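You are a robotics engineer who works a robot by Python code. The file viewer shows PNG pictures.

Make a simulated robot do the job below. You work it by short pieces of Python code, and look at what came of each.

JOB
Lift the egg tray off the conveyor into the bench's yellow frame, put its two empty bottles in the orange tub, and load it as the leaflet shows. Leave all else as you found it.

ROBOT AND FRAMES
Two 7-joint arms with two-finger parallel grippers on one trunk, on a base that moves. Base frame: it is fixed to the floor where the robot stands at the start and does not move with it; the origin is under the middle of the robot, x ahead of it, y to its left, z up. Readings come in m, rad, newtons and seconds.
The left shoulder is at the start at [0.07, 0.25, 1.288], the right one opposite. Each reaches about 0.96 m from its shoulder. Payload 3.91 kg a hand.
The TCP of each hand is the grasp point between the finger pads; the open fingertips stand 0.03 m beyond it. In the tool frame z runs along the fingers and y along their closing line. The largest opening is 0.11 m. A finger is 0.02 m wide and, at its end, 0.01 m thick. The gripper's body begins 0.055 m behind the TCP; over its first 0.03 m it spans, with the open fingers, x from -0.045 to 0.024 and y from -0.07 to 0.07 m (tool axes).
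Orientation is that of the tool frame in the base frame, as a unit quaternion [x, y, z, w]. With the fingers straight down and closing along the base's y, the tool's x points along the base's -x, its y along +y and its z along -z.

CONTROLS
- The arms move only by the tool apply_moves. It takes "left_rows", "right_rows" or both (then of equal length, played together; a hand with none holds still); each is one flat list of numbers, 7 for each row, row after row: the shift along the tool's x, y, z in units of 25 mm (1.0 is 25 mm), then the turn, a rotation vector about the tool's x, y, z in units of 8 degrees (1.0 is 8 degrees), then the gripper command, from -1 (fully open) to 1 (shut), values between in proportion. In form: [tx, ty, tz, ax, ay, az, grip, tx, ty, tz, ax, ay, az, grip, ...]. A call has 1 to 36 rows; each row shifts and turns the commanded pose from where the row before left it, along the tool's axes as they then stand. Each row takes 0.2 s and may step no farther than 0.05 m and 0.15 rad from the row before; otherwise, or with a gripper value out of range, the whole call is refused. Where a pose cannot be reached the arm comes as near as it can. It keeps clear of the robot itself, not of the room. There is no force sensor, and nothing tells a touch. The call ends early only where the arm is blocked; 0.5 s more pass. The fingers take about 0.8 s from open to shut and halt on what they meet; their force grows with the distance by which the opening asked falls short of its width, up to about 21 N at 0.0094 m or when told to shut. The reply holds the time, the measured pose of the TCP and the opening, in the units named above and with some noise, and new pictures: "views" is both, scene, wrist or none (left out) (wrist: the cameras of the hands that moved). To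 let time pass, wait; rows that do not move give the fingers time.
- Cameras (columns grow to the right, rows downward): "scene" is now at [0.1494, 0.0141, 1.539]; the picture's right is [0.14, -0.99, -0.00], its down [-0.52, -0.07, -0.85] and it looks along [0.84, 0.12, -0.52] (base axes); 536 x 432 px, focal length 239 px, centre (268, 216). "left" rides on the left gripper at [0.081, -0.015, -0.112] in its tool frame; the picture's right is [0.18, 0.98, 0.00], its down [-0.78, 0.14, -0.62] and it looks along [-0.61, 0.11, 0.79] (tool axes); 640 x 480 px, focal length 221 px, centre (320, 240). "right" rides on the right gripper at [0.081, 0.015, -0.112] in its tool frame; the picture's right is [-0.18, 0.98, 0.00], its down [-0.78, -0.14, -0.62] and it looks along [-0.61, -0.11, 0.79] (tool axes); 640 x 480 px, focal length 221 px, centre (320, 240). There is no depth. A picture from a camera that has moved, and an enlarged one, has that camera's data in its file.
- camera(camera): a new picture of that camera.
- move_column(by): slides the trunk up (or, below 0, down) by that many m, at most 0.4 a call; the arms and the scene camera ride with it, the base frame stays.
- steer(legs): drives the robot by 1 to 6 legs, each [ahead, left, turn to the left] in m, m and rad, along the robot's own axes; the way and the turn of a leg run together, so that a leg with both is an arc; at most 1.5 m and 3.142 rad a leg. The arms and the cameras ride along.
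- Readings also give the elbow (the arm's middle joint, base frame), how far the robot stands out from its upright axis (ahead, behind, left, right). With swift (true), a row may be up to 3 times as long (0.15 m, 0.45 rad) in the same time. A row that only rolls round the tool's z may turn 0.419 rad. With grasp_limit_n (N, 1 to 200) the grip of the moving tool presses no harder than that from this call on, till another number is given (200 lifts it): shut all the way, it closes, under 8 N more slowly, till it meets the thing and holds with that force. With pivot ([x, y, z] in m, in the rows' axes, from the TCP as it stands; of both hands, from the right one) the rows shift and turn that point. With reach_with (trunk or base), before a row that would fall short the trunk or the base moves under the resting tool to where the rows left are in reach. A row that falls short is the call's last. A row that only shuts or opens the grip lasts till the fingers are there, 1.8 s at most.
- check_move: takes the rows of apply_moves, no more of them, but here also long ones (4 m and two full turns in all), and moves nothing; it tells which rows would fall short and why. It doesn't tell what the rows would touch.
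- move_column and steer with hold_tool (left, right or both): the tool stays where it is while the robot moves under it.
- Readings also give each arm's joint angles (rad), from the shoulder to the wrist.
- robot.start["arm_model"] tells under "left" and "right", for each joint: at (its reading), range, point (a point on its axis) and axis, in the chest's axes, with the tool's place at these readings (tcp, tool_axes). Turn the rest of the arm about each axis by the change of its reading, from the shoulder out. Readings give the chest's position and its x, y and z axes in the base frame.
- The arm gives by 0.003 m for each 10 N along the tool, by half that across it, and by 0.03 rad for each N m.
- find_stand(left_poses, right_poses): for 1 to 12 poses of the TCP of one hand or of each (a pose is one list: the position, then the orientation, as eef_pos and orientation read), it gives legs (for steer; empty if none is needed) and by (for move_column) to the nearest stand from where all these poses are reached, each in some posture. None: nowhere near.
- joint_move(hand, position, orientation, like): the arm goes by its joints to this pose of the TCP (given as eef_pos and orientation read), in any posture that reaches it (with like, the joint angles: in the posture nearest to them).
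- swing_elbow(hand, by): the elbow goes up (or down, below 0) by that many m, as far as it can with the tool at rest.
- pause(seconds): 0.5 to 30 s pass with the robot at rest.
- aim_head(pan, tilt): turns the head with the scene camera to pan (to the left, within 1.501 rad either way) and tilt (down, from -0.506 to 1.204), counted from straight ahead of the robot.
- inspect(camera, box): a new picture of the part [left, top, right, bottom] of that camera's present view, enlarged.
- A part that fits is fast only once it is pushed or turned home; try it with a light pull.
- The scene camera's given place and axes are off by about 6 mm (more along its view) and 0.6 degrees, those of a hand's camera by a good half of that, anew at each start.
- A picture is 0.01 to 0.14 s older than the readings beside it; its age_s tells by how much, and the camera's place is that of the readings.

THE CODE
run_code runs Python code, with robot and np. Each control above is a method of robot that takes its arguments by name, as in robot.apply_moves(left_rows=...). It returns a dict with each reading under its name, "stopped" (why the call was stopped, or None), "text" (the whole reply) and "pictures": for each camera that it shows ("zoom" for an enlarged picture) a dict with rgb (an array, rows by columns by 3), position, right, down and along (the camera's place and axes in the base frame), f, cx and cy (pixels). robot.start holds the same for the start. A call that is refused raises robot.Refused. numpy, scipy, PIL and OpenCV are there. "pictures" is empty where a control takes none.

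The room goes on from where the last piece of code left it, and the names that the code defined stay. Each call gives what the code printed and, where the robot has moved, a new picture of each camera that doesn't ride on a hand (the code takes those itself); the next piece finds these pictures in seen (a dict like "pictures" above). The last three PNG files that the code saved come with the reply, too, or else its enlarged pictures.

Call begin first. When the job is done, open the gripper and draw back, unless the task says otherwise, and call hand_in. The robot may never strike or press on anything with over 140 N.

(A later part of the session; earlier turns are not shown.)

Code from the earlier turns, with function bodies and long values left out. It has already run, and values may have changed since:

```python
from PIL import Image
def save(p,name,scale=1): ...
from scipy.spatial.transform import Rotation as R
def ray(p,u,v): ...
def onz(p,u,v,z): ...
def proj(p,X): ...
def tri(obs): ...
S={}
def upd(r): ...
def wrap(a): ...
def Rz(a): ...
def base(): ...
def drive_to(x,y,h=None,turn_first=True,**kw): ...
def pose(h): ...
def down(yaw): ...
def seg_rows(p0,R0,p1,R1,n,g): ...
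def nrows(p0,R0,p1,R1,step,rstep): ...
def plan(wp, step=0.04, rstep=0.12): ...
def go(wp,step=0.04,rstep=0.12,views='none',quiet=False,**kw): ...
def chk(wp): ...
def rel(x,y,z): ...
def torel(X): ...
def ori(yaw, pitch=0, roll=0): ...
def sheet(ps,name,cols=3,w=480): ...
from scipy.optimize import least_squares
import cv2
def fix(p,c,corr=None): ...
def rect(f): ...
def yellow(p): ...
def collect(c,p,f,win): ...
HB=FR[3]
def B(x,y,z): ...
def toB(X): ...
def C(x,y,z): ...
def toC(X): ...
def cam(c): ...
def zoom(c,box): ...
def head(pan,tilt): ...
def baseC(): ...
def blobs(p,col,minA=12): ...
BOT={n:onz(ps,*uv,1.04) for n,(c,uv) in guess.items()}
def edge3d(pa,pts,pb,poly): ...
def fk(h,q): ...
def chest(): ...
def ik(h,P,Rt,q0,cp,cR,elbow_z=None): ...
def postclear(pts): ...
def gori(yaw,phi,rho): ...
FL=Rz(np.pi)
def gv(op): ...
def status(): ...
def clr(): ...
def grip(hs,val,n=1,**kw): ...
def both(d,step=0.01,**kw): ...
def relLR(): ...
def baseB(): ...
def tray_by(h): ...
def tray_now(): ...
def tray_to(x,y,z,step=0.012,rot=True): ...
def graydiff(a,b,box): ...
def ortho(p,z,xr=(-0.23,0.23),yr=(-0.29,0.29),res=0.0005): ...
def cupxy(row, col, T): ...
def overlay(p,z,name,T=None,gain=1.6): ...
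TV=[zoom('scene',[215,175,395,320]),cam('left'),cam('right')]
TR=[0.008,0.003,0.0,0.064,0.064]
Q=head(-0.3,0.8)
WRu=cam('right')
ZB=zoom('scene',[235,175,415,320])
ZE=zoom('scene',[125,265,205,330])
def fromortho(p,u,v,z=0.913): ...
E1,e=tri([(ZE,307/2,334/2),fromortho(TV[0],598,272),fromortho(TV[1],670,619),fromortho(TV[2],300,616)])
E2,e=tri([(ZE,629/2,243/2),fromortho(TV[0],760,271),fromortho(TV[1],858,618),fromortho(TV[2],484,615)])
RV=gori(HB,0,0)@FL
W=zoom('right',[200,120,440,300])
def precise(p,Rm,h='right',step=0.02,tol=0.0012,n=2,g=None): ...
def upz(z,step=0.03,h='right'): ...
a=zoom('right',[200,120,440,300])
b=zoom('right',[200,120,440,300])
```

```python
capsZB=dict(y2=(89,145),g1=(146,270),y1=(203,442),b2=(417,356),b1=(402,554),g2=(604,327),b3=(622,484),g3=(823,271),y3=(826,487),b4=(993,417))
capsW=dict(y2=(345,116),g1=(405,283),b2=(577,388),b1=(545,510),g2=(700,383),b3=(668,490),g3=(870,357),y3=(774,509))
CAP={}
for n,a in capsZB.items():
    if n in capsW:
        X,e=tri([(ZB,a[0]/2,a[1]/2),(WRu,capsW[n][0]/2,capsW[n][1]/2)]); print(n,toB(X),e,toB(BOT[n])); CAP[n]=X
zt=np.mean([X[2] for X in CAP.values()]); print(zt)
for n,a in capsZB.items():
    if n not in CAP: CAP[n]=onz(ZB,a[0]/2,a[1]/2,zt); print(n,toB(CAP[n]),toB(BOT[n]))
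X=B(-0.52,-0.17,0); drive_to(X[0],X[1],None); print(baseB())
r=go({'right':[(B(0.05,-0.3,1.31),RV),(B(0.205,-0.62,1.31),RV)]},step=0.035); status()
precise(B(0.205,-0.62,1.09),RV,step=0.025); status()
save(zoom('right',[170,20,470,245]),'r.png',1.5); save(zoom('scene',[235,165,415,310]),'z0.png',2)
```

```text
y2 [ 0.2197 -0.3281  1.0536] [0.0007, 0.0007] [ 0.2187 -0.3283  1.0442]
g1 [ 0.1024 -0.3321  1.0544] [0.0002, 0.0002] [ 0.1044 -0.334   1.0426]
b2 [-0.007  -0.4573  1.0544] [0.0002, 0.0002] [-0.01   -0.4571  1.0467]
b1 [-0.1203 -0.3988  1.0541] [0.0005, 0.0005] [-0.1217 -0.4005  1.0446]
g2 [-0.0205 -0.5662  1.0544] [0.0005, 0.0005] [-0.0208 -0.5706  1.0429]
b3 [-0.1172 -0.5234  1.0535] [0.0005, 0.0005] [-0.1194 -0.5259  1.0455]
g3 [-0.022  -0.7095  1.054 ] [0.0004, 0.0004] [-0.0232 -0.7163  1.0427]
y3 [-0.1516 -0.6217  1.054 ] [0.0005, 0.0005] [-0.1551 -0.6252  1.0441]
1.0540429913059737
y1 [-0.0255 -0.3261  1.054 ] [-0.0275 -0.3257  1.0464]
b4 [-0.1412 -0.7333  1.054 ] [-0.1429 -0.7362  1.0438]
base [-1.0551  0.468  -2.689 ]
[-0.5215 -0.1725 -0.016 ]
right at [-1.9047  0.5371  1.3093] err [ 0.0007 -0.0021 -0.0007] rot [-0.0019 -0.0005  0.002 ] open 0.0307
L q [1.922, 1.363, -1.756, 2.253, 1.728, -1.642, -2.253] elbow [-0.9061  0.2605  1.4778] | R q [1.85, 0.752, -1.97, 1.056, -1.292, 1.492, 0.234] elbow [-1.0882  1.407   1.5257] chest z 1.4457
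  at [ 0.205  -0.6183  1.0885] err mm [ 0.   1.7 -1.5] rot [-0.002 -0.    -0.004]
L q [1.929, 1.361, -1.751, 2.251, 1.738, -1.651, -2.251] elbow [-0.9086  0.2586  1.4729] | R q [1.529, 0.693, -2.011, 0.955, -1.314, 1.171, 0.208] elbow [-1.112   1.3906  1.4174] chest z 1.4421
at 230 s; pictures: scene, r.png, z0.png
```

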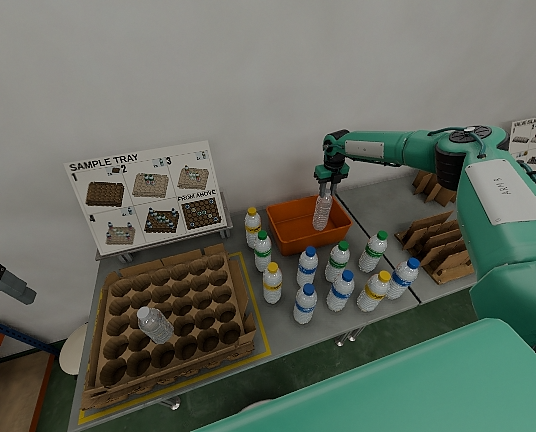

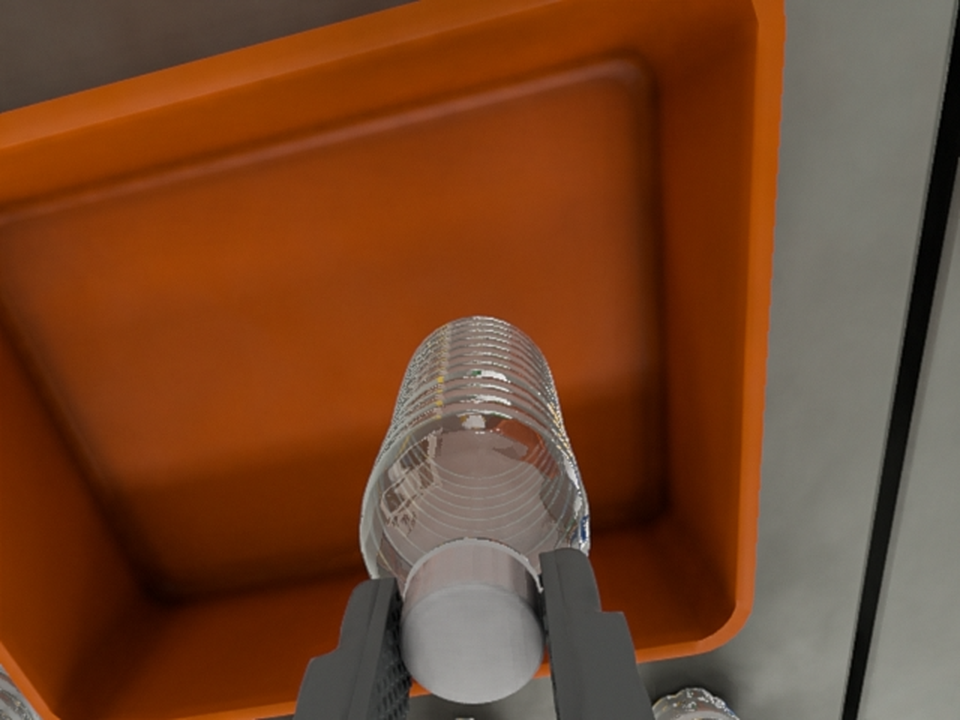

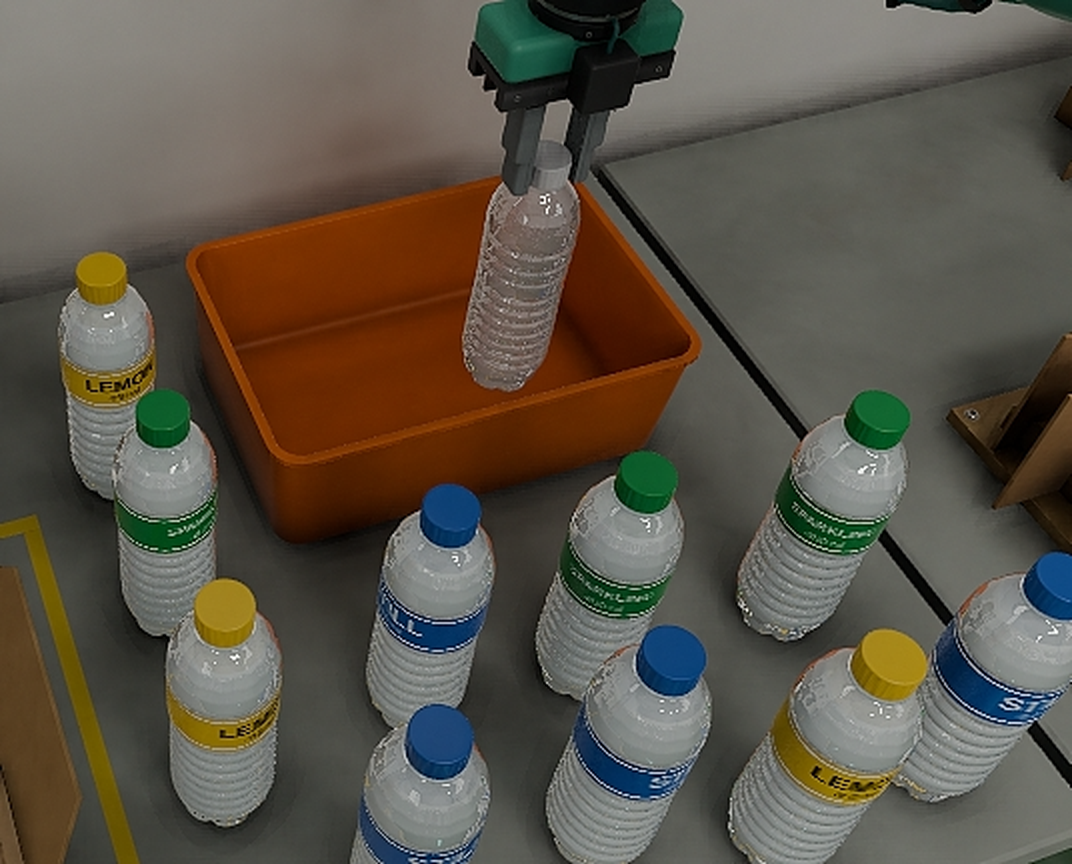

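```python
def setdown(P,z_hi,z_lo,Rm,dz=0.002):
    precise(np.r_[P[:2],z_hi],Rm,step=0.008,n=1)
    z=z_hi
    while z>z_lo:
        z-=dz; go({'right':[(np.r_[P[:2],z],Rm)]},quiet=True); zz=pose('right')[0][2]; print('   aim %.4f got %.4f'%(z,zz))
        if zz-z>0.0022: break
setdown(B(0.205,-0.62,0),1.074,1.066,RV)
save(zoom('right',[170,20,470,245]),'r.png',1.5)
```

```text
at [ 0.2037 -0.6199  1.0731] err mm [-1.3  0.1 -0.9] rot [-0.002  0.008 -0.004]
   aim 1.0720 got 1.0717
   aim 1.0700 got 1.0703
   aim 1.0680 got 1.0686
   aim 1.0660 got 1.0681
at 234 s; pictures: scene, r.png
```

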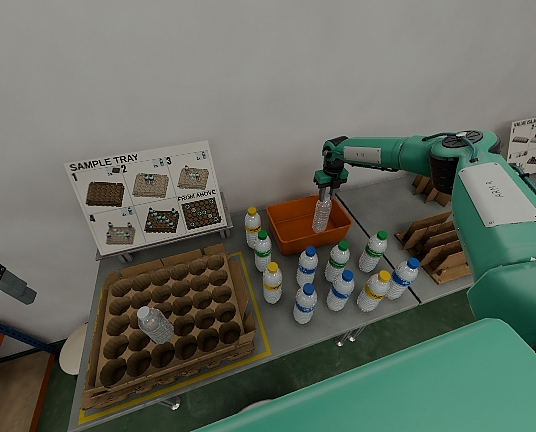

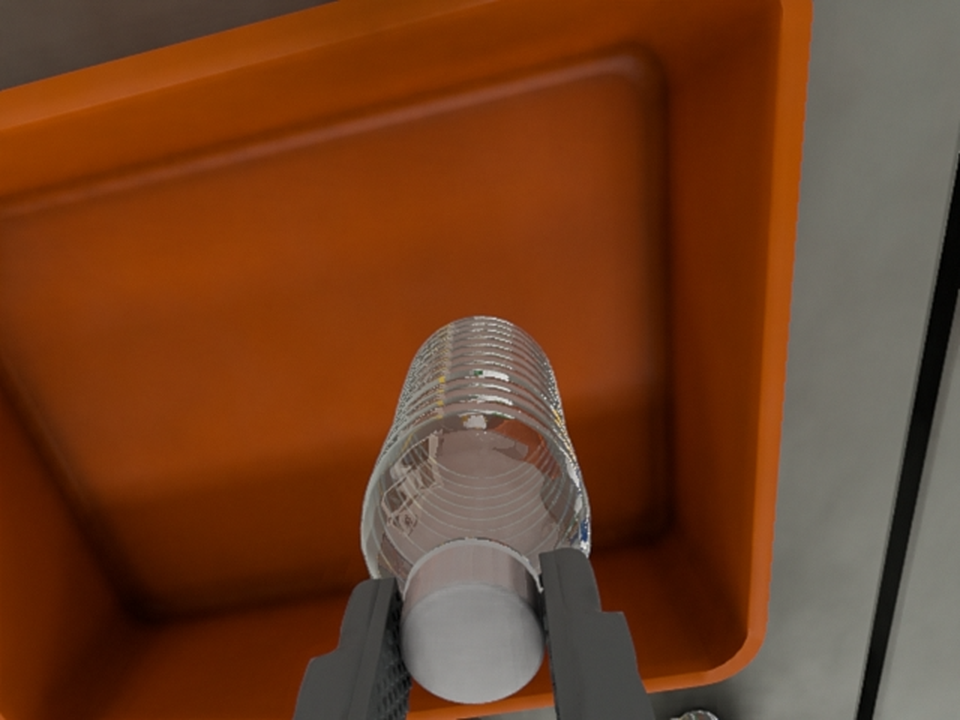

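```python
def release(op=0.05):
    grip(['right'],gv(0.035)); grip(['right'],gv(op)); upd(robot.pause(seconds=0.5))
release(); upz(1.12,0.015); a=zoom('right',[170,20,470,245]); upz(1.2)
r=go({'right':[(B(0.05,-0.3,1.2),RV),(E1+[0,0,0.13],RV),(E1+[0,0,0.05],RV)]},step=0.035); status()
upd(robot.pause(seconds=0.5)); W=zoom('right',[200,120,440,300]); print(proj(W,E1)*1.5); save(W,'r.png',1.5); save(a,'a.png')
```

```text
{'right': 0.0345}
{'right': 0.0498}
right at [-1.376   0.0726  1.1116] err [ 0.0017 -0.001   0.0027] rot [-0.0005  0.0019 -0.0024] open 0.0498
L q [1.923, 1.356, -1.754, 2.251, 1.733, -1.644, -2.246] elbow [-0.9082  0.2598  1.4775] | R q [1.604, -0.258, -1.988, 1.388, -1.459, 1.157, 1.602] elbow [-1.1835  1.03    1.4516] chest z 1.4457
[471.7019 288.0038]
at 244 s; pictures: scene, r.png, a.png
```

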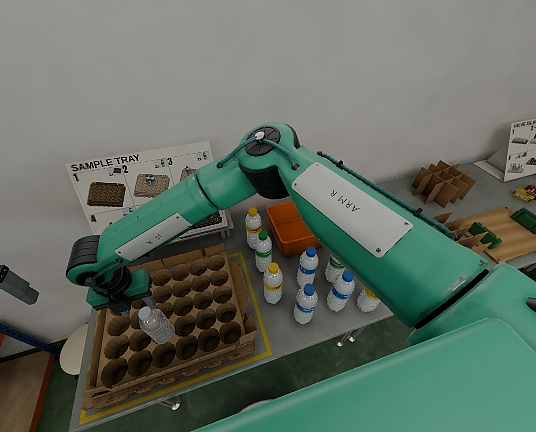

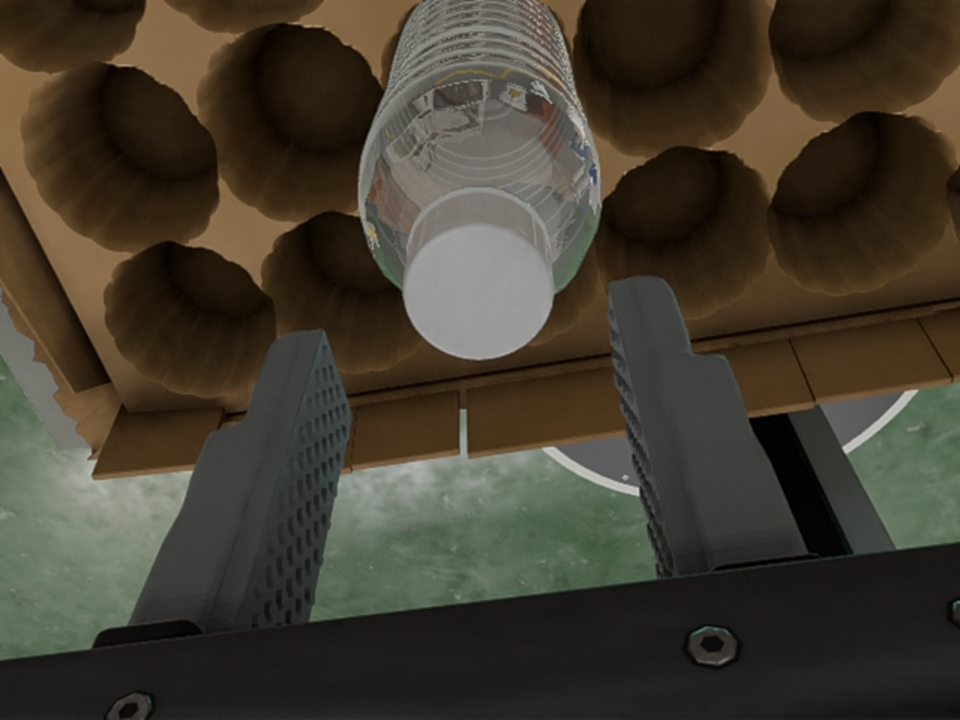

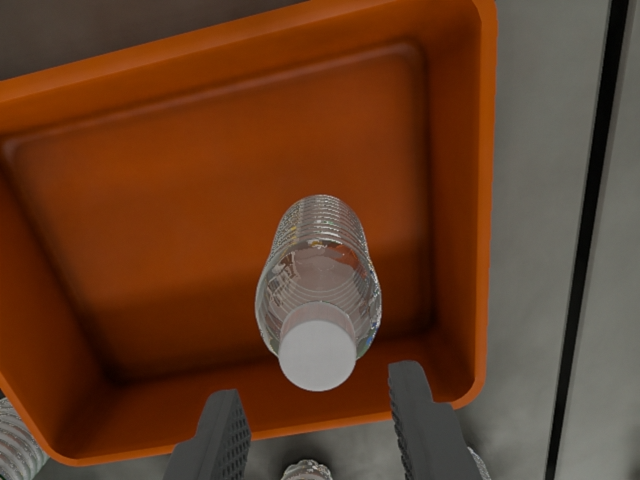

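```python
Ec=onz(W,478/1.5,290/1.5,1.059); print(toB(Ec))
precise(Ec+[0,0,0.011],RV,step=0.012)
grip(['right'],gv(0.034)); grip(['right'],1.0)
assert 0.027<S['right_opening']<0.034
upz(1.14,0.015); upz(1.31)
r=go({'right':[(B(0.05,-0.3,1.31),RV),(B(0.205,-0.51,1.31),RV)]},step=0.035); status()
precise(B(0.205,-0.51,1.09),RV,step=0.025,n=0)
a=zoom('right',[170,20,470,245]); save(a,'a.png')
setdown(B(0.205,-0.51,0),1.072,1.066,RV)
release(); upz(1.12,0.015); upz(1.22)
save(zoom('scene',[235,165,415,310]),'z0.png',2)
```

```text
[-0.0561  0.0325  1.059 ]
  at [-0.0561  0.0332  1.0693] err mm [ 0.1  0.7 -0.7] rot [-0.     0.002 -0.002]
{'right': 0.0335}
{'right': 0.0308}
right at [-1.8567  0.4427  1.3018] err [-0.001   0.0017 -0.0082] rot [-0.0049 -0.0053 -0.0024] open 0.0308
L q [1.916, 1.363, -1.761, 2.255, 1.721, -1.635, -2.253] elbow [-0.9048  0.2566  1.4803] | R q [1.798, 0.672, -1.864, 1.183, -1.346, 1.496, 0.468] elbow [-1.1113  1.383   1.5171] chest z 1.4495
  at [ 0.2045 -0.5099  1.0935] err mm [-0.5  0.1  3.5] rot [-0.005  0.003 -0.004]
  at [ 0.2061 -0.5099  1.075 ] err mm [1.1 0.1 3. ] rot [-0.005 -0.003 -0.   ]
   aim 1.0700 got 1.0677
   aim 1.0680 got 1.0676
   aim 1.0660 got 1.0672
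{'right': 0.0348}
{'right': 0.0498}
at 266 s; pictures: scene, a.png, z0.png
```

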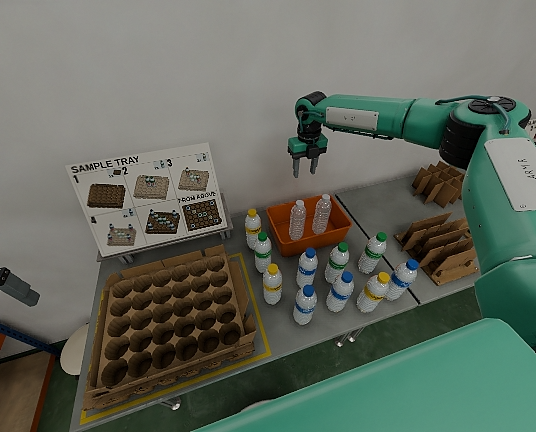

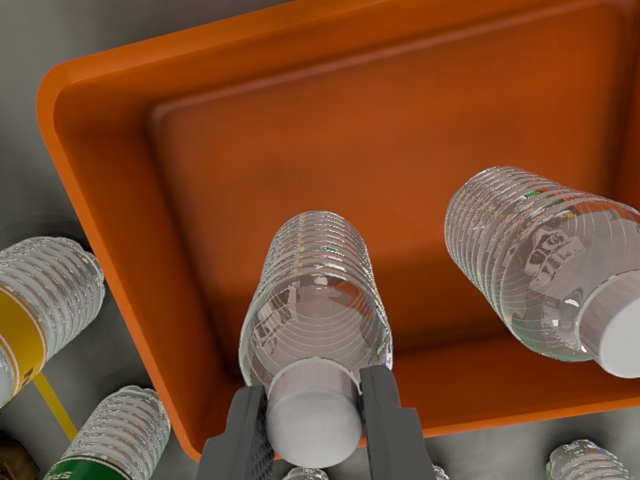

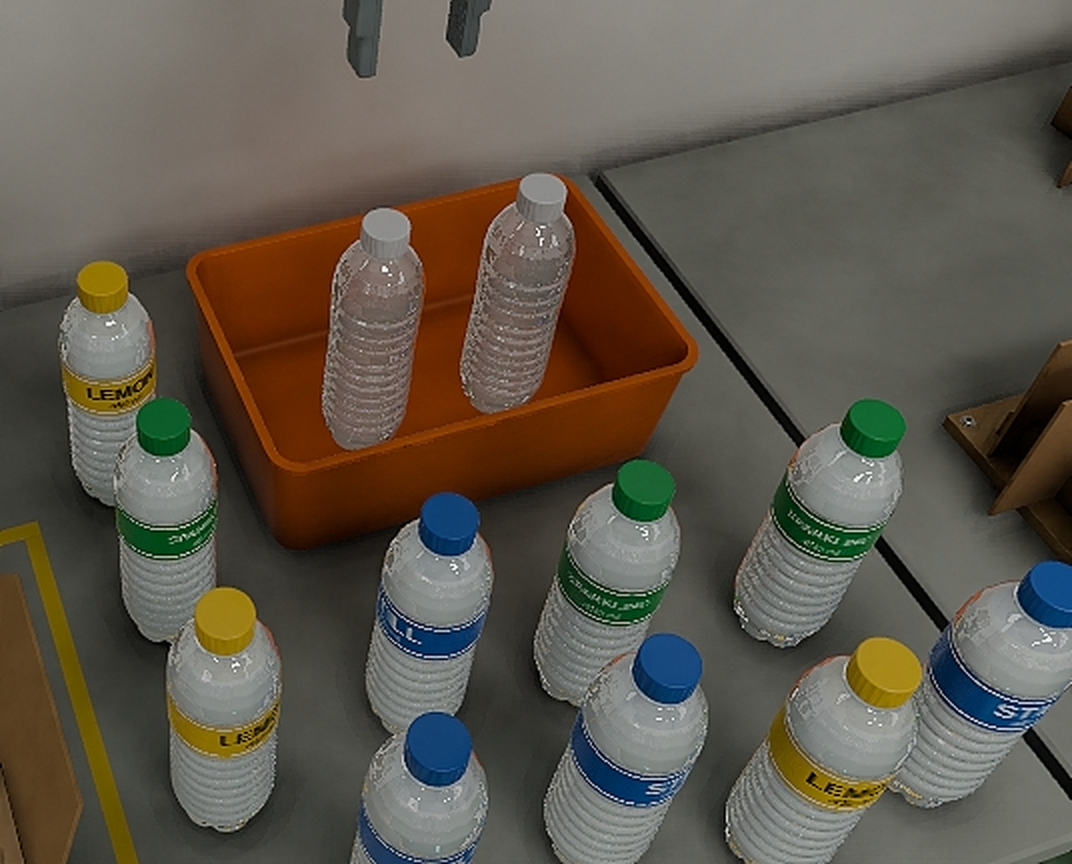

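```python
r=go({'right':[(B(0.08,-0.5,1.25),RV)]},step=0.035,quiet=True)
X=B(-0.52,0.07,0); drive_to(X[0],X[1],None); print(baseB())
Q=head(-0.25,0.85)
def capfind(X,col):
    # centre of the cap's top face in the right wrist camera, by fitting the cap's outline
    W=zoom('right',[220,130,420,280])
    hsv=cv2.cvtColor(W['rgb'],cv2.COLOR_RGB2HSV); Hh,Ss,Vv=[hsv[...,i].astype(int) for i in range(3)]
    m={'y':(Hh>15)&(Hh<34)&(Ss>120)&(Vv>50),'g':(Hh>52)&(Hh<82)&(Ss>130)&(Vv>30),'b':(Hh>96)&(Hh<120)&(Ss>110)&(Vv>35)}[col].astype(np.uint8)
    m=cv2.morphologyEx(m,cv2.MORPH_OPEN,np.ones((5,5),np.uint8))
    n,lab=cv2.connectedComponents(m); u,v=proj(W,X); k=lab[int(v),int(u)]
    assert k>0,'cap not at the expected place'
    cnt=max(cv2.findContours((lab==k).astype(np.uint8),cv2.RETR_EXTERNAL,cv2.CHAIN_APPROX_NONE)[0],key=len)[:,0,:]+0.5
    th=np.linspace(0,2*np.pi,48,endpoint=False); D=np.c_[np.cos(th),np.sin(th)]; sup=(cnt@D.T).max(0)+0.5
    def model(x):
        ring=np.c_[x[0]+x[2]*D[:,0],x[1]+x[2]*D[:,1]]
        return proj(W,np.r_[np.c_[ring,np.full(48,X[2])],np.c_[ring,np.full(48,X[2]-0.018)]])
    s=least_squares(lambda x:(model(x)@D.T).max(0)-sup,[X[0],X[1],0.0153],x_scale=0.001,loss='soft_l1')
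    Y=np.r_[s.x[:2],X[2]]; print('  cap',toB(Y),'shift mm',(Rz(-HB)@(Y-X)*1000).round(1),'r %.4f rms %.2f'%(s.x[2],np.sqrt(np.mean(s.fun**2))))
    return Y,W
def above(n):
    X=CAP[n].copy(); X[2]=1.054
    p=pose('right')[0]; zt=max(p[2],1.16)
    go({'right':[(np.r_[p[:2],zt],RV,gv(0.052)),(np.r_[X[:2],1.16],RV),(X+[0,0,0.05],RV)]},step=0.04,quiet=True)
    upd(robot.pause(seconds=0.5)); return capfind(X,n[0])
def pick(n):
    Y,W=above(n); assert np.linalg.norm(Y[:2]-CAP[n][:2])<0.006
    precise(Y+[0,0,0.0115],RV,step=0.012)
    grip(['right'],gv(0.034)); grip(['right'],1.0)
    assert 0.027<S['right_opening']<0.034
    off=pose('right')[0]-Y
    a=zoom('right',[200,90,440,270]); upz(1.10,0.012); upz(1.315,0.03); b=zoom('right',[200,90,440,270])
    print('  off',Rz(-HB)@off,'open',S['right_opening']); return off,a,b
off,a,b=pick('g1'); sheet([a,b],'s.png',2,640); status()
```

```text
base [-0.9478  0.2452 -2.688 ]
[-0.5166  0.0748 -0.015 ]
Traceback (most recent call last):
  File "code55", line 34, in <module>
    off,a,b=pick('g1'); sheet([a,b],'s.png',2,640); status()
            ~~~~^^^^^^
  File "code55", line 27, in pick
    Y,W=above(n); assert np.linalg.norm(Y[:2]-CAP[n][:2])<0.006
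        ~~~~~^^^
  File "code55", line 25, in above
    upd(robot.pause(seconds=0.5)); return capfind(X,n[0])
                                          ~~~~~~~^^^^^^^^
  File "code55", line 12, in capfind
    assert k>0,'cap not at the expected place'
           ^^^
AssertionError: cap not at the expected place
at 273 s; pictures: scene, 300_zoom.png
```

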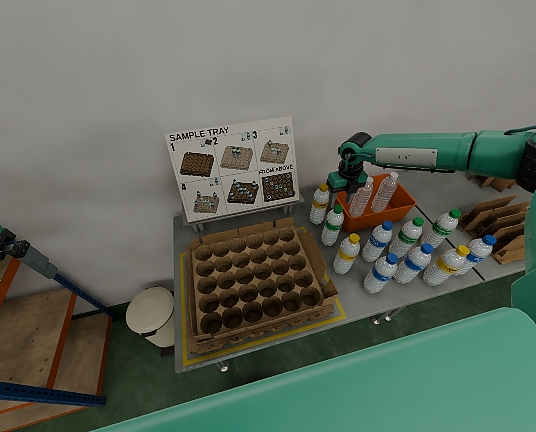

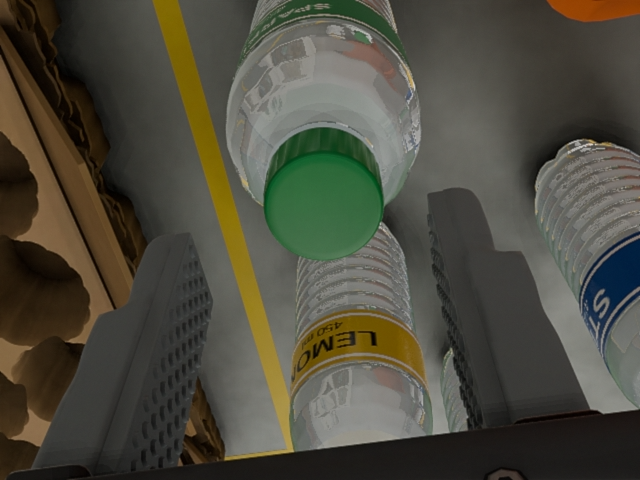

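```python
W=zoom('right',[220,130,420,280]); print(proj(W,CAP['g1']),cv2.cvtColor(W['rgb'],cv2.COLOR_RGB2HSV)[[140,205,250],322],cv2.cvtColor(W['rgb'],cv2.COLOR_RGB2HSV)[[115,280],322])
def capfind(X,col):
    W=zoom('right',[220,130,420,280])
    hsv=cv2.cvtColor(cv2.GaussianBlur(W['rgb'],(3,3),0),cv2.COLOR_RGB2HSV); Hh,Ss,Vv=[hsv[...,i].astype(int) for i in range(3)]
    m={'y':(Hh>15)&(Hh<34)&(Ss>95)&(Vv>40),'g':(Hh>50)&(Hh<85)&(Ss>75)&(Vv>20),'b':(Hh>96)&(Hh<122)&(Ss>80)&(Vv>25)}[col].astype(np.uint8)
    th=np.linspace(0,2*np.pi,48,endpoint=False); D=np.c_[np.cos(th),np.sin(th)]
    def model(x):
        ring=np.c_[x[0]+x[2]*D[:,0],x[1]+x[2]*D[:,1]]
        return proj(W,np.r_[np.c_[ring,np.full(48,X[2])],np.c_[ring,np.full(48,X[2]-0.018)]])
    roi=np.zeros_like(m); cv2.fillConvexPoly(roi,cv2.convexHull(model([X[0],X[1],0.021]).astype(np.int32)),1)
    m=cv2.morphologyEx(m*roi,cv2.MORPH_OPEN,np.ones((5,5),np.uint8))
    n,lab=cv2.connectedComponents(m); u,v=proj(W,X); k=lab[int(v),int(u)]
    assert k>0,'cap not at the expected place'
    cnt=max(cv2.findContours((lab==k).astype(np.uint8),cv2.RETR_EXTERNAL,cv2.CHAIN_APPROX_NONE)[0],key=len)[:,0,:]+0.5
    sup=(cnt@D.T).max(0)+0.5
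    s=least_squares(lambda x:(model(x)@D.T).max(0)-sup,[X[0],X[1],0.0153],x_scale=0.001,loss='soft_l1')
    Y=np.r_[s.x[:2],X[2]]; print('  cap',toB(Y),'shift mm',(Rz(-HB)@(Y-X)*1000).round(1),'r %.4f rms %.2f'%(s.x[2],np.sqrt(np.mean(s.fun**2))))
    assert 0.0143<s.x[2]<0.0168
    return Y,W
off,a,b=pick('g1'); sheet([a,b],'s.png',2,640); status()
```

```text
[324.2848 205.247 ] [[ 65 166  77]
 [ 65 122 127]
 [ 64  97 134]] [[ 47  12 145]
 [ 30  15 140]]
  cap [ 0.0997 -0.3328  1.054 ] shift mm [-2.7 -0.6  0. ] r 0.0147 rms 0.98
  at [ 0.0997 -0.3338  1.0656] err mm [ 0.  -1.   0.1] rot [0.    0.008 0.004]
{'right': 0.0342}
{'right': 0.0295}
  off [ 0.0002 -0.0009  0.0117] open 0.0295
L q [1.881, 1.363, -1.721, 2.253, 1.721, -1.644, -2.251] elbow [-0.9065  0.0156  1.4777] | R q [1.834, 1.005, -1.794, 1.587, -1.438, 1.566, 0.55] elbow [-1.0198  1.2313  1.5035] chest z 1.4487
at 282 s; pictures: scene, s.png
```

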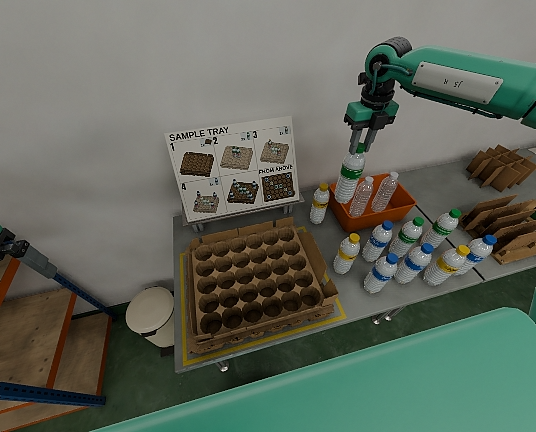

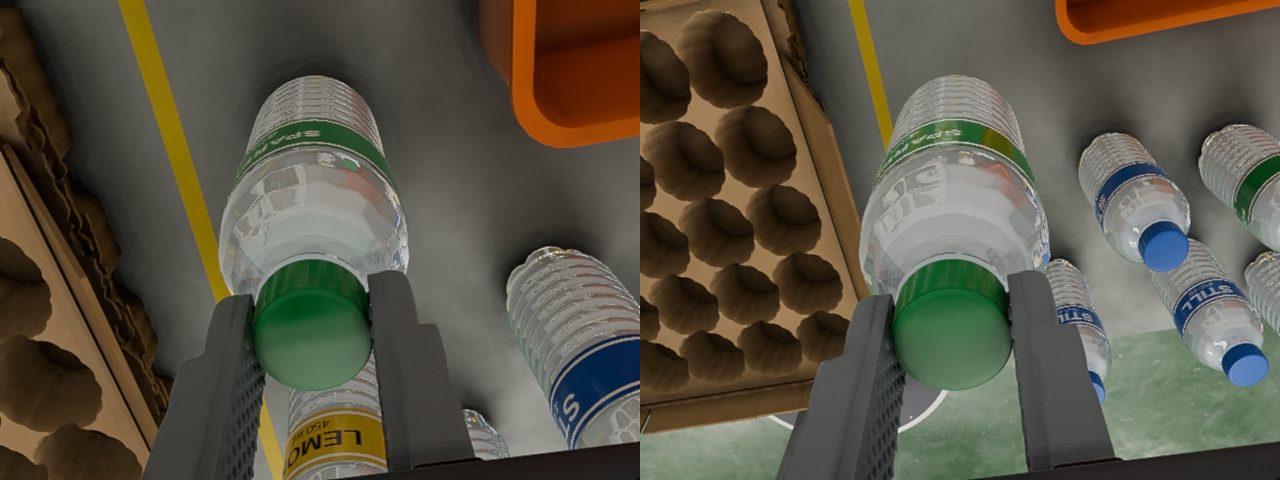

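```python
def hover(row,col,z=1.142):
    x,y=cupxy(row,col,TR); P=B(x,y,z)
    go({'right':[(np.r_[P[:2],1.315],RV)]},step=0.03,quiet=True)
    precise(np.r_[P[:2],1.295],RV,n=1)
    precise(P,RV,step=0.02); return P
def draw(p,circles,scale=1.5):
    im=np.array(Image.fromarray(p['rgb']).resize((int(p['rgb'].shape[1]*scale),int(p['rgb'].shape[0]*scale)),Image.LANCZOS)); im=np.clip(im*1.3,0,255).astype(np.uint8)
    th=np.linspace(0,2*np.pi,60)
    for c,r_,colr in circles:
        uv=proj(p,c+np.c_[r_*np.cos(th),r_*np.sin(th),0*th])*scale
        cv2.polylines(im,[(uv*8-4).astype(np.int32)],True,colr,1,cv2.LINE_AA,3)
    return im
def look(row,col,name='s.png'):
    x,y=cupxy(row,col,TR); c=B(x,y,0.913); p,Rm=pose('right')
    circ=[(c,0.033,(0,255,255)),(p+Rm[:,2]*0.195,0.029,(255,0,255))]
    sc=cam('scene'); u,v=proj(sc,c+[0,0,0.02]); zs=zoom('scene',[u-36,v-29,u+36,v+29])
    zw=zoom('right',[255,80,385,178])
    sheet([draw(zs,circ),draw(zw,circ)],name,2,760)
P=hover(3,3); look(3,3); status()
```

```text
at [0.0074 0.0365 1.2946] err mm [-0.6  1.5 -0.4] rot [-0.005  0.005 -0.   ]
  at [0.009  0.0349 1.1425] err mm [ 1.  -0.1  0.5] rot [ 0.  0. -0.]
L q [1.89, 1.361, -1.714, 2.251, 1.73, -1.655, -2.25] elbow [-0.9062  0.019   1.4726] | R q [1.613, 0.361, -1.913, 1.784, -1.606, 1.241, 1.408] elbow [-1.1791  1.0316  1.454 ] chest z 1.4436
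at 290 s; pictures: scene, s.png
```

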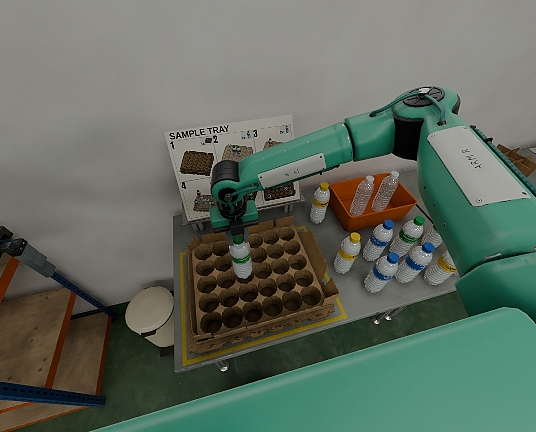

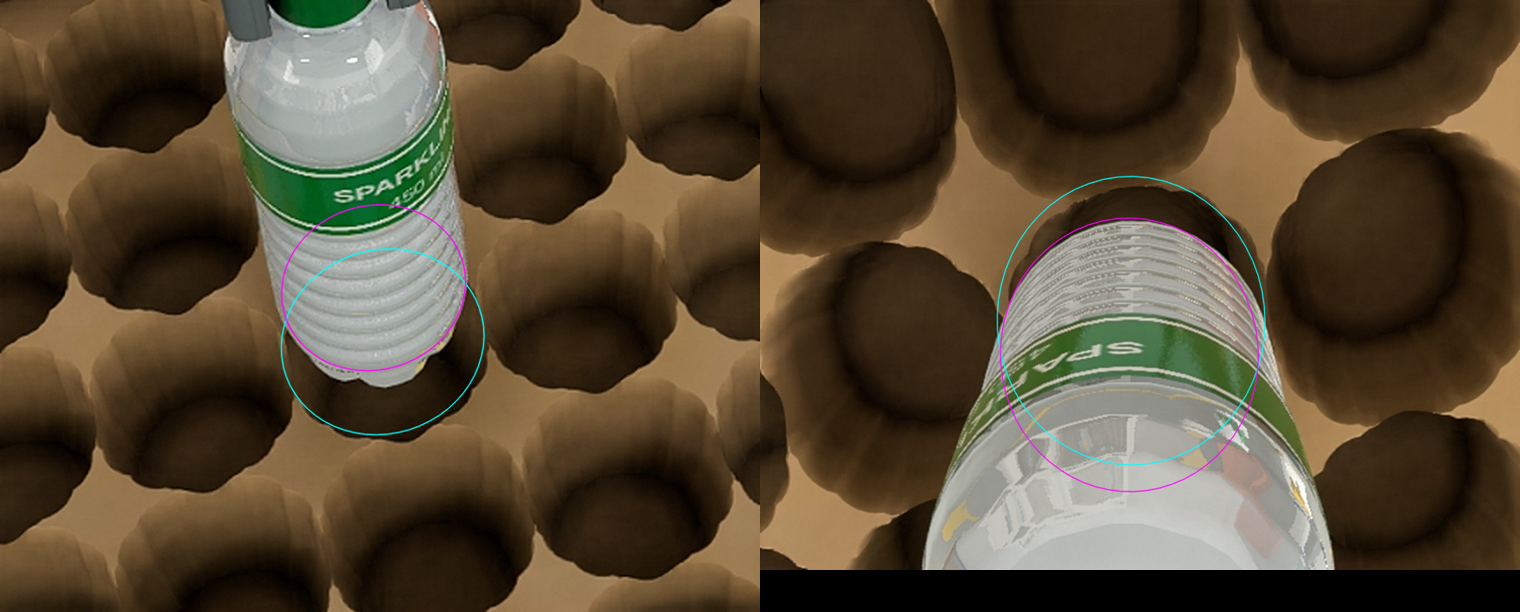

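```python
TR=[0.0063,0.002,0.0,0.064,0.064]
def insert(row,col):
    x,y=cupxy(row,col,TR); P=B(x,y,0)
    precise(np.r_[P[:2],1.136],RV,step=0.008,n=1)
    for z in (1.115,1.09):
        r=go({'right':[(np.r_[P[:2],z],RV)]},step=0.007,quiet=True); e=pose('right')[0][2]-z
        assert not r['stopped'] and e<0.0045,('held up',z,e)
    setdown(P,1.076,1.067,RV)
    print('  seat z',pose('right')[0][2],'open',S['right_opening'])
insert(3,3); look(3,3)
```

```text
at [0.0066 0.0336 1.1361] err mm [ 0.3 -0.4  0.1] rot [ 0.  0. -0.]
  at [0.0061 0.0344 1.0769] err mm [-0.2  0.4  0.9] rot [0.    0.    0.002]
   aim 1.0740 got 1.0724
   aim 1.0720 got 1.0724
   aim 1.0700 got 1.0713
right at [-1.4321  0.0458  1.072 ] err [0.0007 0.0004 0.004 ] rot [ 0.002   0.0087 -0.0043] open 0.0295
   aim 1.0680 got 1.0720
  seat z 1.072 open 0.0295
at 297 s; pictures: scene, s.png
```

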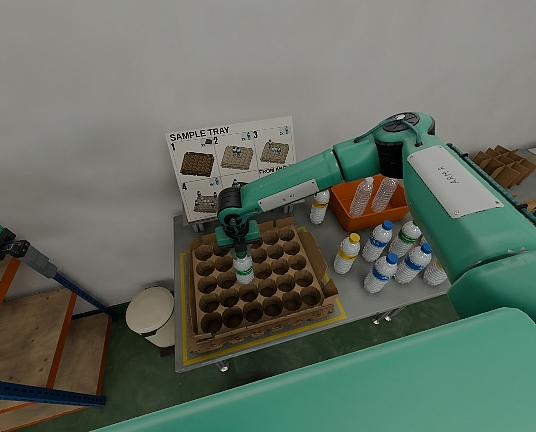

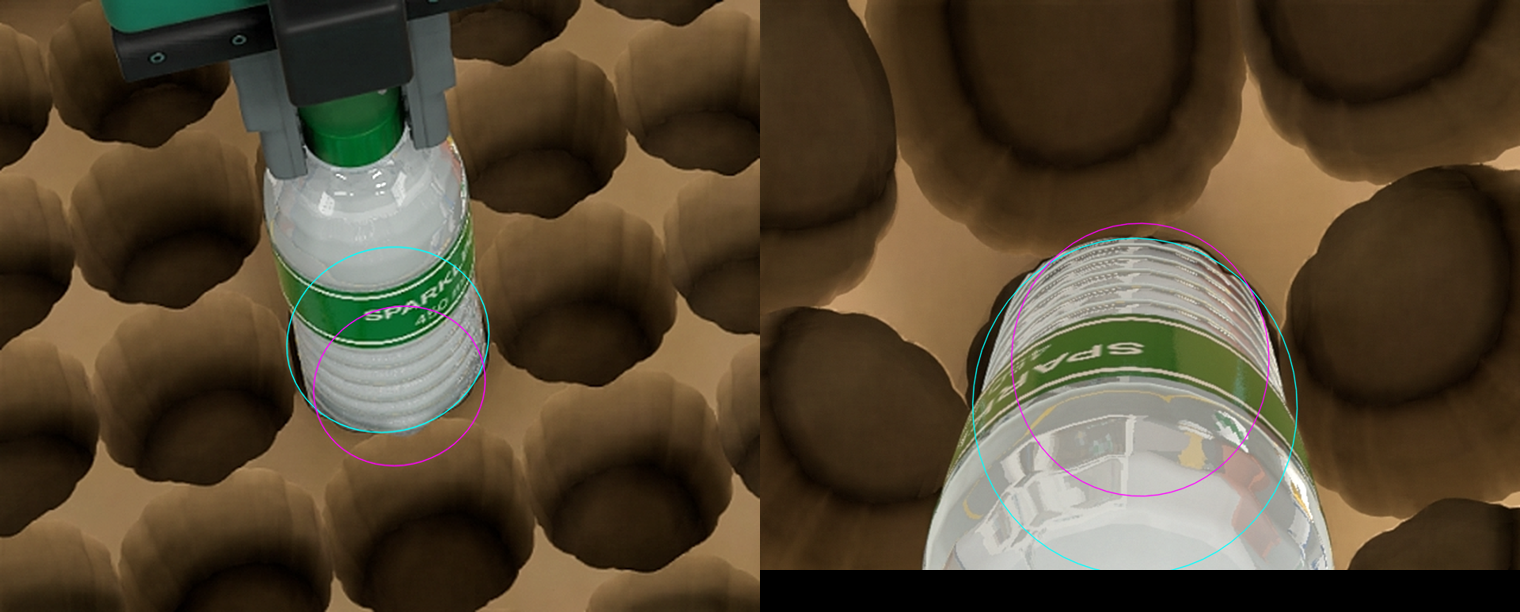

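```python
release(); upz(1.12,0.015)
upd(robot.pause(seconds=0.5)); capfind(B(*cupxy(3,3,TR),1.060),'g')
off,a,b=pick('g2'); sheet([a,b],'a.png',2,640)
P=hover(3,4); look(3,4); status()
```

```text
{'right': 0.0348}
{'right': 0.0496}
  cap [0.0065 0.0328 1.06  ] shift mm [ 0.2 -1.2  0. ] r 0.0148 rms 1.20
  cap [-0.0215 -0.5657  1.054 ] shift mm [-1.   0.5  0. ] r 0.0147 rms 0.97
right at [-1.6757  0.5934  1.0686] err [0.0031 0.0004 0.0031] rot [-0.0019 -0.0005  0.0039] open 0.0519
  at [-0.0206 -0.5665  1.0634] err mm [ 0.9 -0.8 -2.1] rot [-0.003 -0.005  0.002]
{'right': 0.0338}
{'right': 0.0299}
right at [-1.6784  0.5922  1.3191] err [-0.0011 -0.0012  0.0041] rot [ 0.001   0.0044 -0.0063] open 0.0298
  off [ 0.0002 -0.0008  0.0096] open 0.0298
right at [-1.458   0.1047  1.3089] err [ 0.0037  0.0022 -0.0061] rot [0.     0.     0.0059] open 0.0298
  at [ 0.0063 -0.03    1.2956] err mm [0.  0.  0.6] rot [0.002 0.007 0.004]
  at [ 0.005  -0.0301  1.1423] err mm [-1.3 -0.1  0.3] rot [-0.002  0.001 -0.004]
L q [1.892, 1.363, -1.721, 2.251, 1.728, -1.651, -2.251] elbow [-0.9094  0.0141  1.4753] | R q [1.606, 0.524, -1.911, 1.876, -1.648, 1.251, 1.351] elbow [-1.1518  1.0897  1.4535] chest z 1.4451
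at 323 s; pictures: scene, a.png, s.png
```

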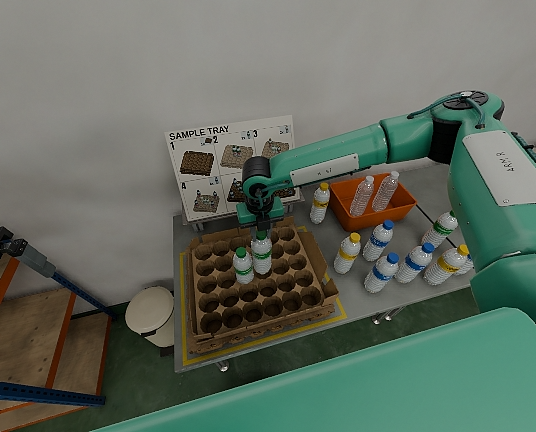

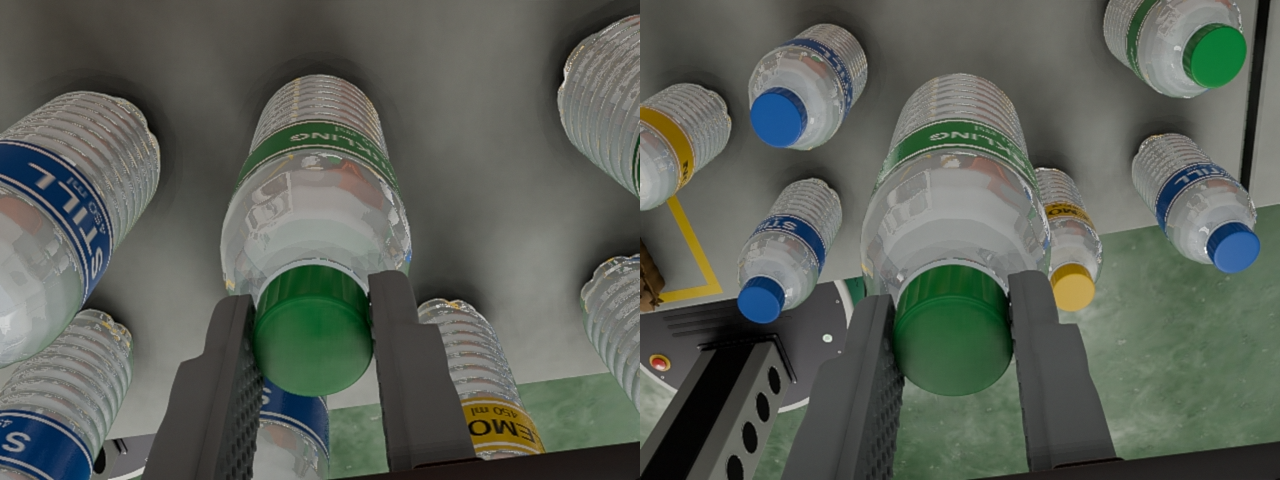

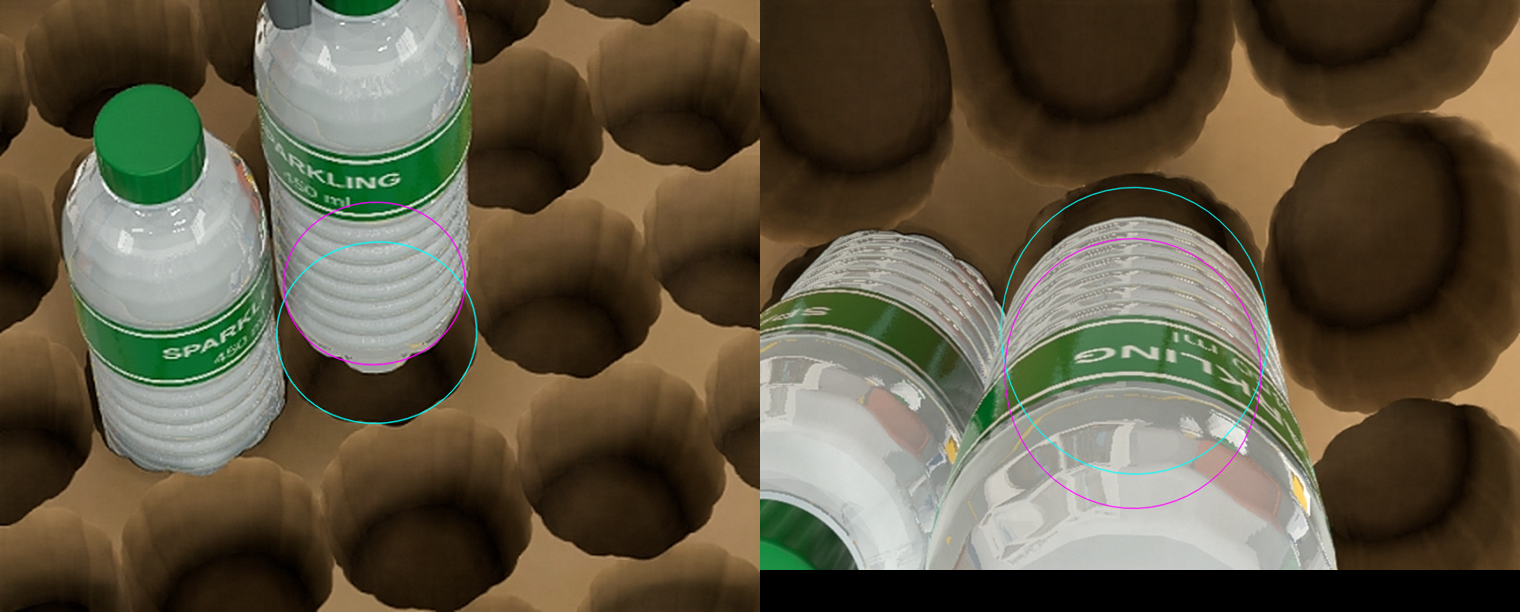

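```python
def insert(row,col,off):
    x,y=cupxy(row,col,TR); P=B(x,y,0); zs=1.060+off[2]
    precise(np.r_[P[:2],1.136],RV,step=0.008,n=1)
    for z in (1.115,1.09):
        r=go({'right':[(np.r_[P[:2],z],RV)]},step=0.007,quiet=True); e=pose('right')[0][2]-z
        assert not r['stopped'] and e<0.005,('held up',z,e)
    setdown(P,zs+0.005,zs-0.0025,RV)
    z=pose('right')[0][2]; print('  seat z',z,'expected',zs,'open',S['right_opening']); assert abs(z-zs)<0.004
def finish(row,col,c):
    release(); upz(1.12,0.015); upd(robot.pause(seconds=0.5)); capfind(B(*cupxy(row,col,TR),1.060),c)
insert(3,4,off); finish(3,4,'g')
off,a,b=pick('y1'); sheet([a,b],'a.png',2,640)
P=hover(2,2); look(2,2); status()
```

```text
at [ 0.0063 -0.0293  1.1366] err mm [0.  0.7 0.6] rot [-0.002  0.001  0.004]
  at [ 0.0071 -0.0305  1.0759] err mm [ 0.8 -0.5  1.3] rot [ 0.007 -0.004 -0.004]
   aim 1.0726 got 1.0715
   aim 1.0706 got 1.0720
   aim 1.0686 got 1.0709
  seat z 1.0709 expected 1.0696 open 0.0298
{'right': 0.035}
{'right': 0.0499}
  cap [ 0.0072 -0.0305  1.06  ] shift mm [ 0.9 -0.5  0. ] r 0.0148 rms 1.20
right at [-1.5702  0.3784  1.1028] err [-0.0032 -0.0027 -0.0012] rot [0.0019 0.0005 0.002 ] open 0.052
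  cap [-0.0275 -0.3247  1.054 ] shift mm [-2.   1.4  0. ] r 0.0148 rms 0.95
  at [-0.0262 -0.3247  1.0652] err mm [ 1.4  0.  -0.3] rot [0.    0.    0.004]
{'right': 0.0342}
{'right': 0.03}
  off [ 0.0017 -0.0002  0.0114] open 0.03
right at [-1.4663 -0.0387  1.317 ] err [-0.0053  0.0019  0.002 ] rot [0.0015 0.0024 0.0039] open 0.03
  at [0.0717 0.0976 1.2941] err mm [ 1.4 -0.4 -0.9] rot [-0.004  0.001  0.004]
  at [0.0701 0.0973 1.1427] err mm [-0.2 -0.7  0.7] rot [-0.002 -0.     0.004]
L q [1.902, 1.36, -1.721, 2.251, 1.737, -1.658, -2.248] elbow [-0.9098  0.0161  1.4711] | R q [1.607, 0.175, -1.901, 1.484, -1.508, 1.248, 1.276] elbow [-1.1962  0.9572  1.4498] chest z 1.4416
at 351 s; pictures: scene, a.png, s.png
```

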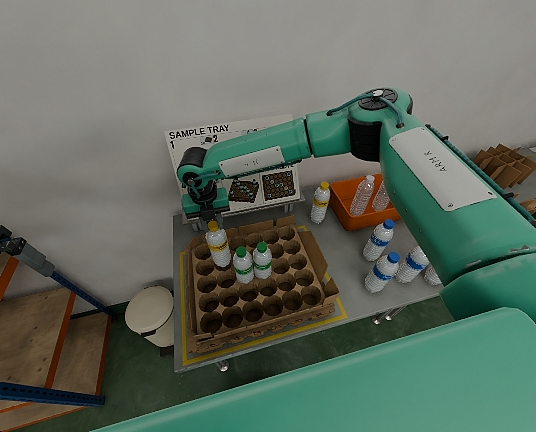

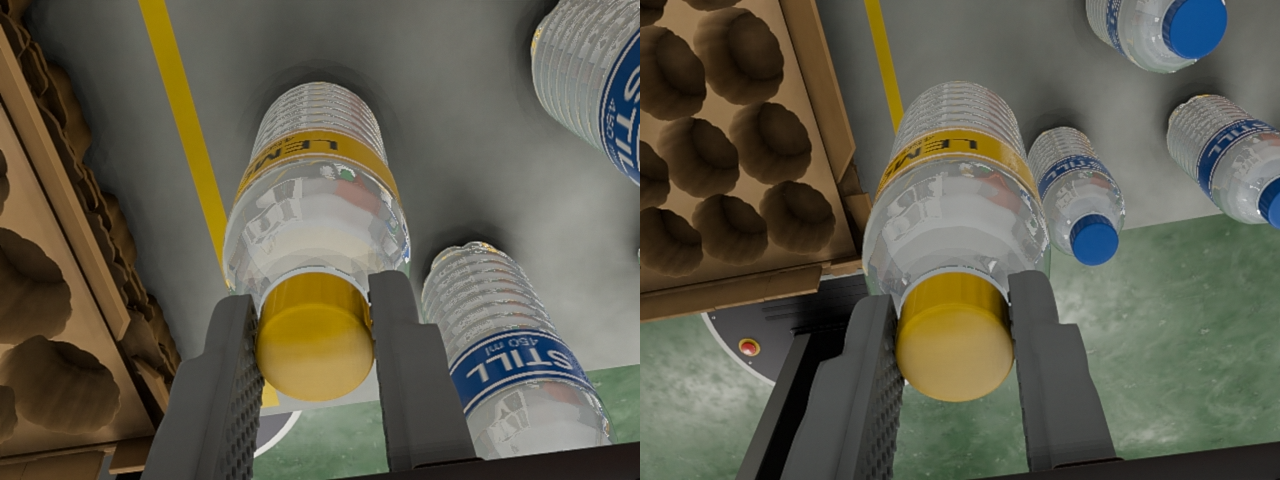

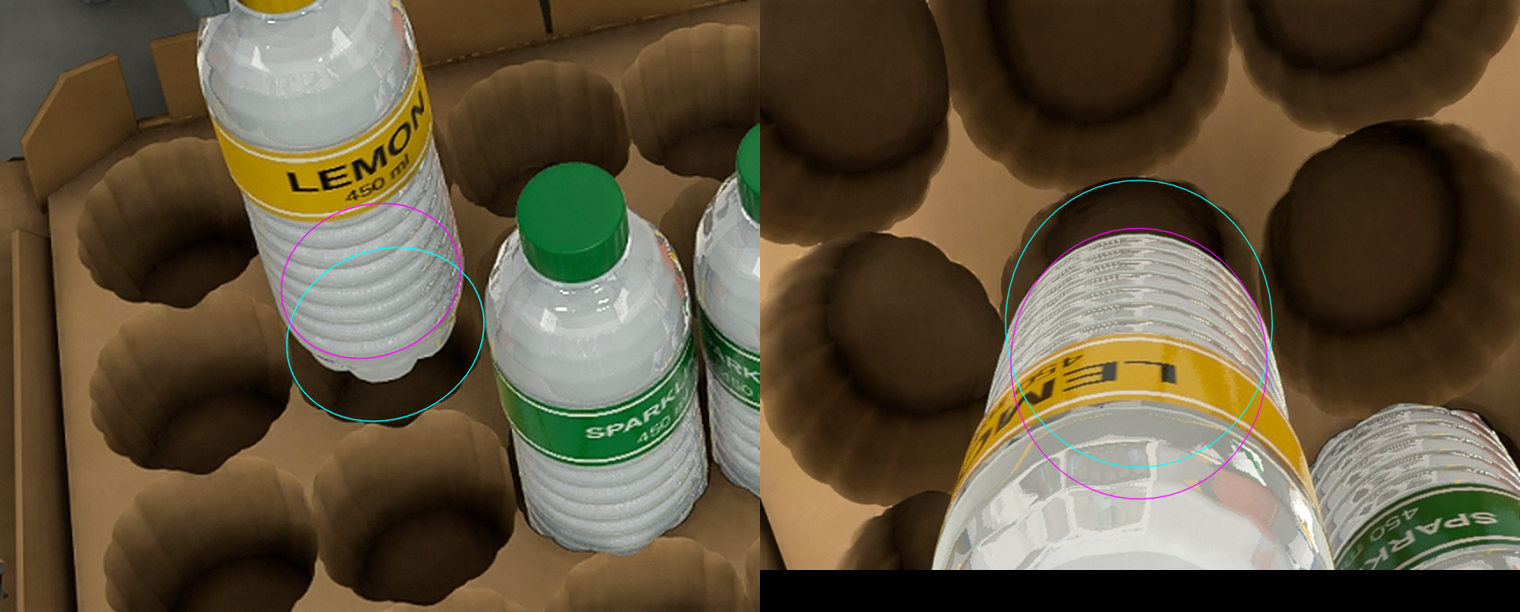

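```python
def insert(row,col,off):
    x,y=cupxy(row,col,TR); P=B(x+(Rz(-HB)@off)[0],y,0); zs=1.0605+off[2]
    precise(np.r_[P[:2],1.136],RV,step=0.008,n=1)
    for z in (1.115,1.09):
        r=go({'right':[(np.r_[P[:2],z],RV)]},step=0.007,quiet=True); e=pose('right')[0][2]-z
        assert not r['stopped'] and e<0.005,('held up',z,e)
    setdown(P,zs+0.005,zs-0.0025,RV)
    z=pose('right')[0][2]; print('  seat z',z,'expected',zs,'open',S['right_opening']); assert abs(z-zs)<0.004
insert(2,2,off); finish(2,2,'y')
off,a,b=pick('y3'); sheet([a,b],'a.png',2,640)
P=hover(4,5); look(4,5); status()
```

```text
at [0.0729 0.0975 1.1365] err mm [ 0.8 -0.5  0.5] rot [ 0.    -0.002 -0.002]
  at [0.0719 0.0988 1.077 ] err mm [-0.2  0.8  0.1] rot [ 0.007  0.004 -0.   ]
   aim 1.0749 got 1.0742
   aim 1.0729 got 1.0740
   aim 1.0709 got 1.0712
   aim 1.0689 got 1.0724
  seat z 1.0724 expected 1.0718999999999999 open 0.03
{'right': 0.0351}
{'right': 0.0503}
  cap [0.0669 0.0986 1.06  ] shift mm [-3.4  0.6  0. ] r 0.0186 rms 5.34
Traceback (most recent call last):
  File "code61", line 10, in <module>
    insert(2,2,off); finish(2,2,'y')
                     ~~~~~~^^^^^^^^^
  File "code60", line 11, in finish
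    release(); upz(1.12,0.015); upd(robot.pause(seconds=0.5)); capfind(B(*cupxy(row,col,TR),1.060),c)
                                                               ~~~~~~~^^^^^^^^^^^^^^^^^^^^^^^^^^^^^^^
  File "code56", line 19, in capfind
    assert 0.0143<s.x[2]<0.0168
           ^^^^^^^^^^^^^^^^^^^^
AssertionError
at 362 s; pictures: scene, 416_zoom.png
```

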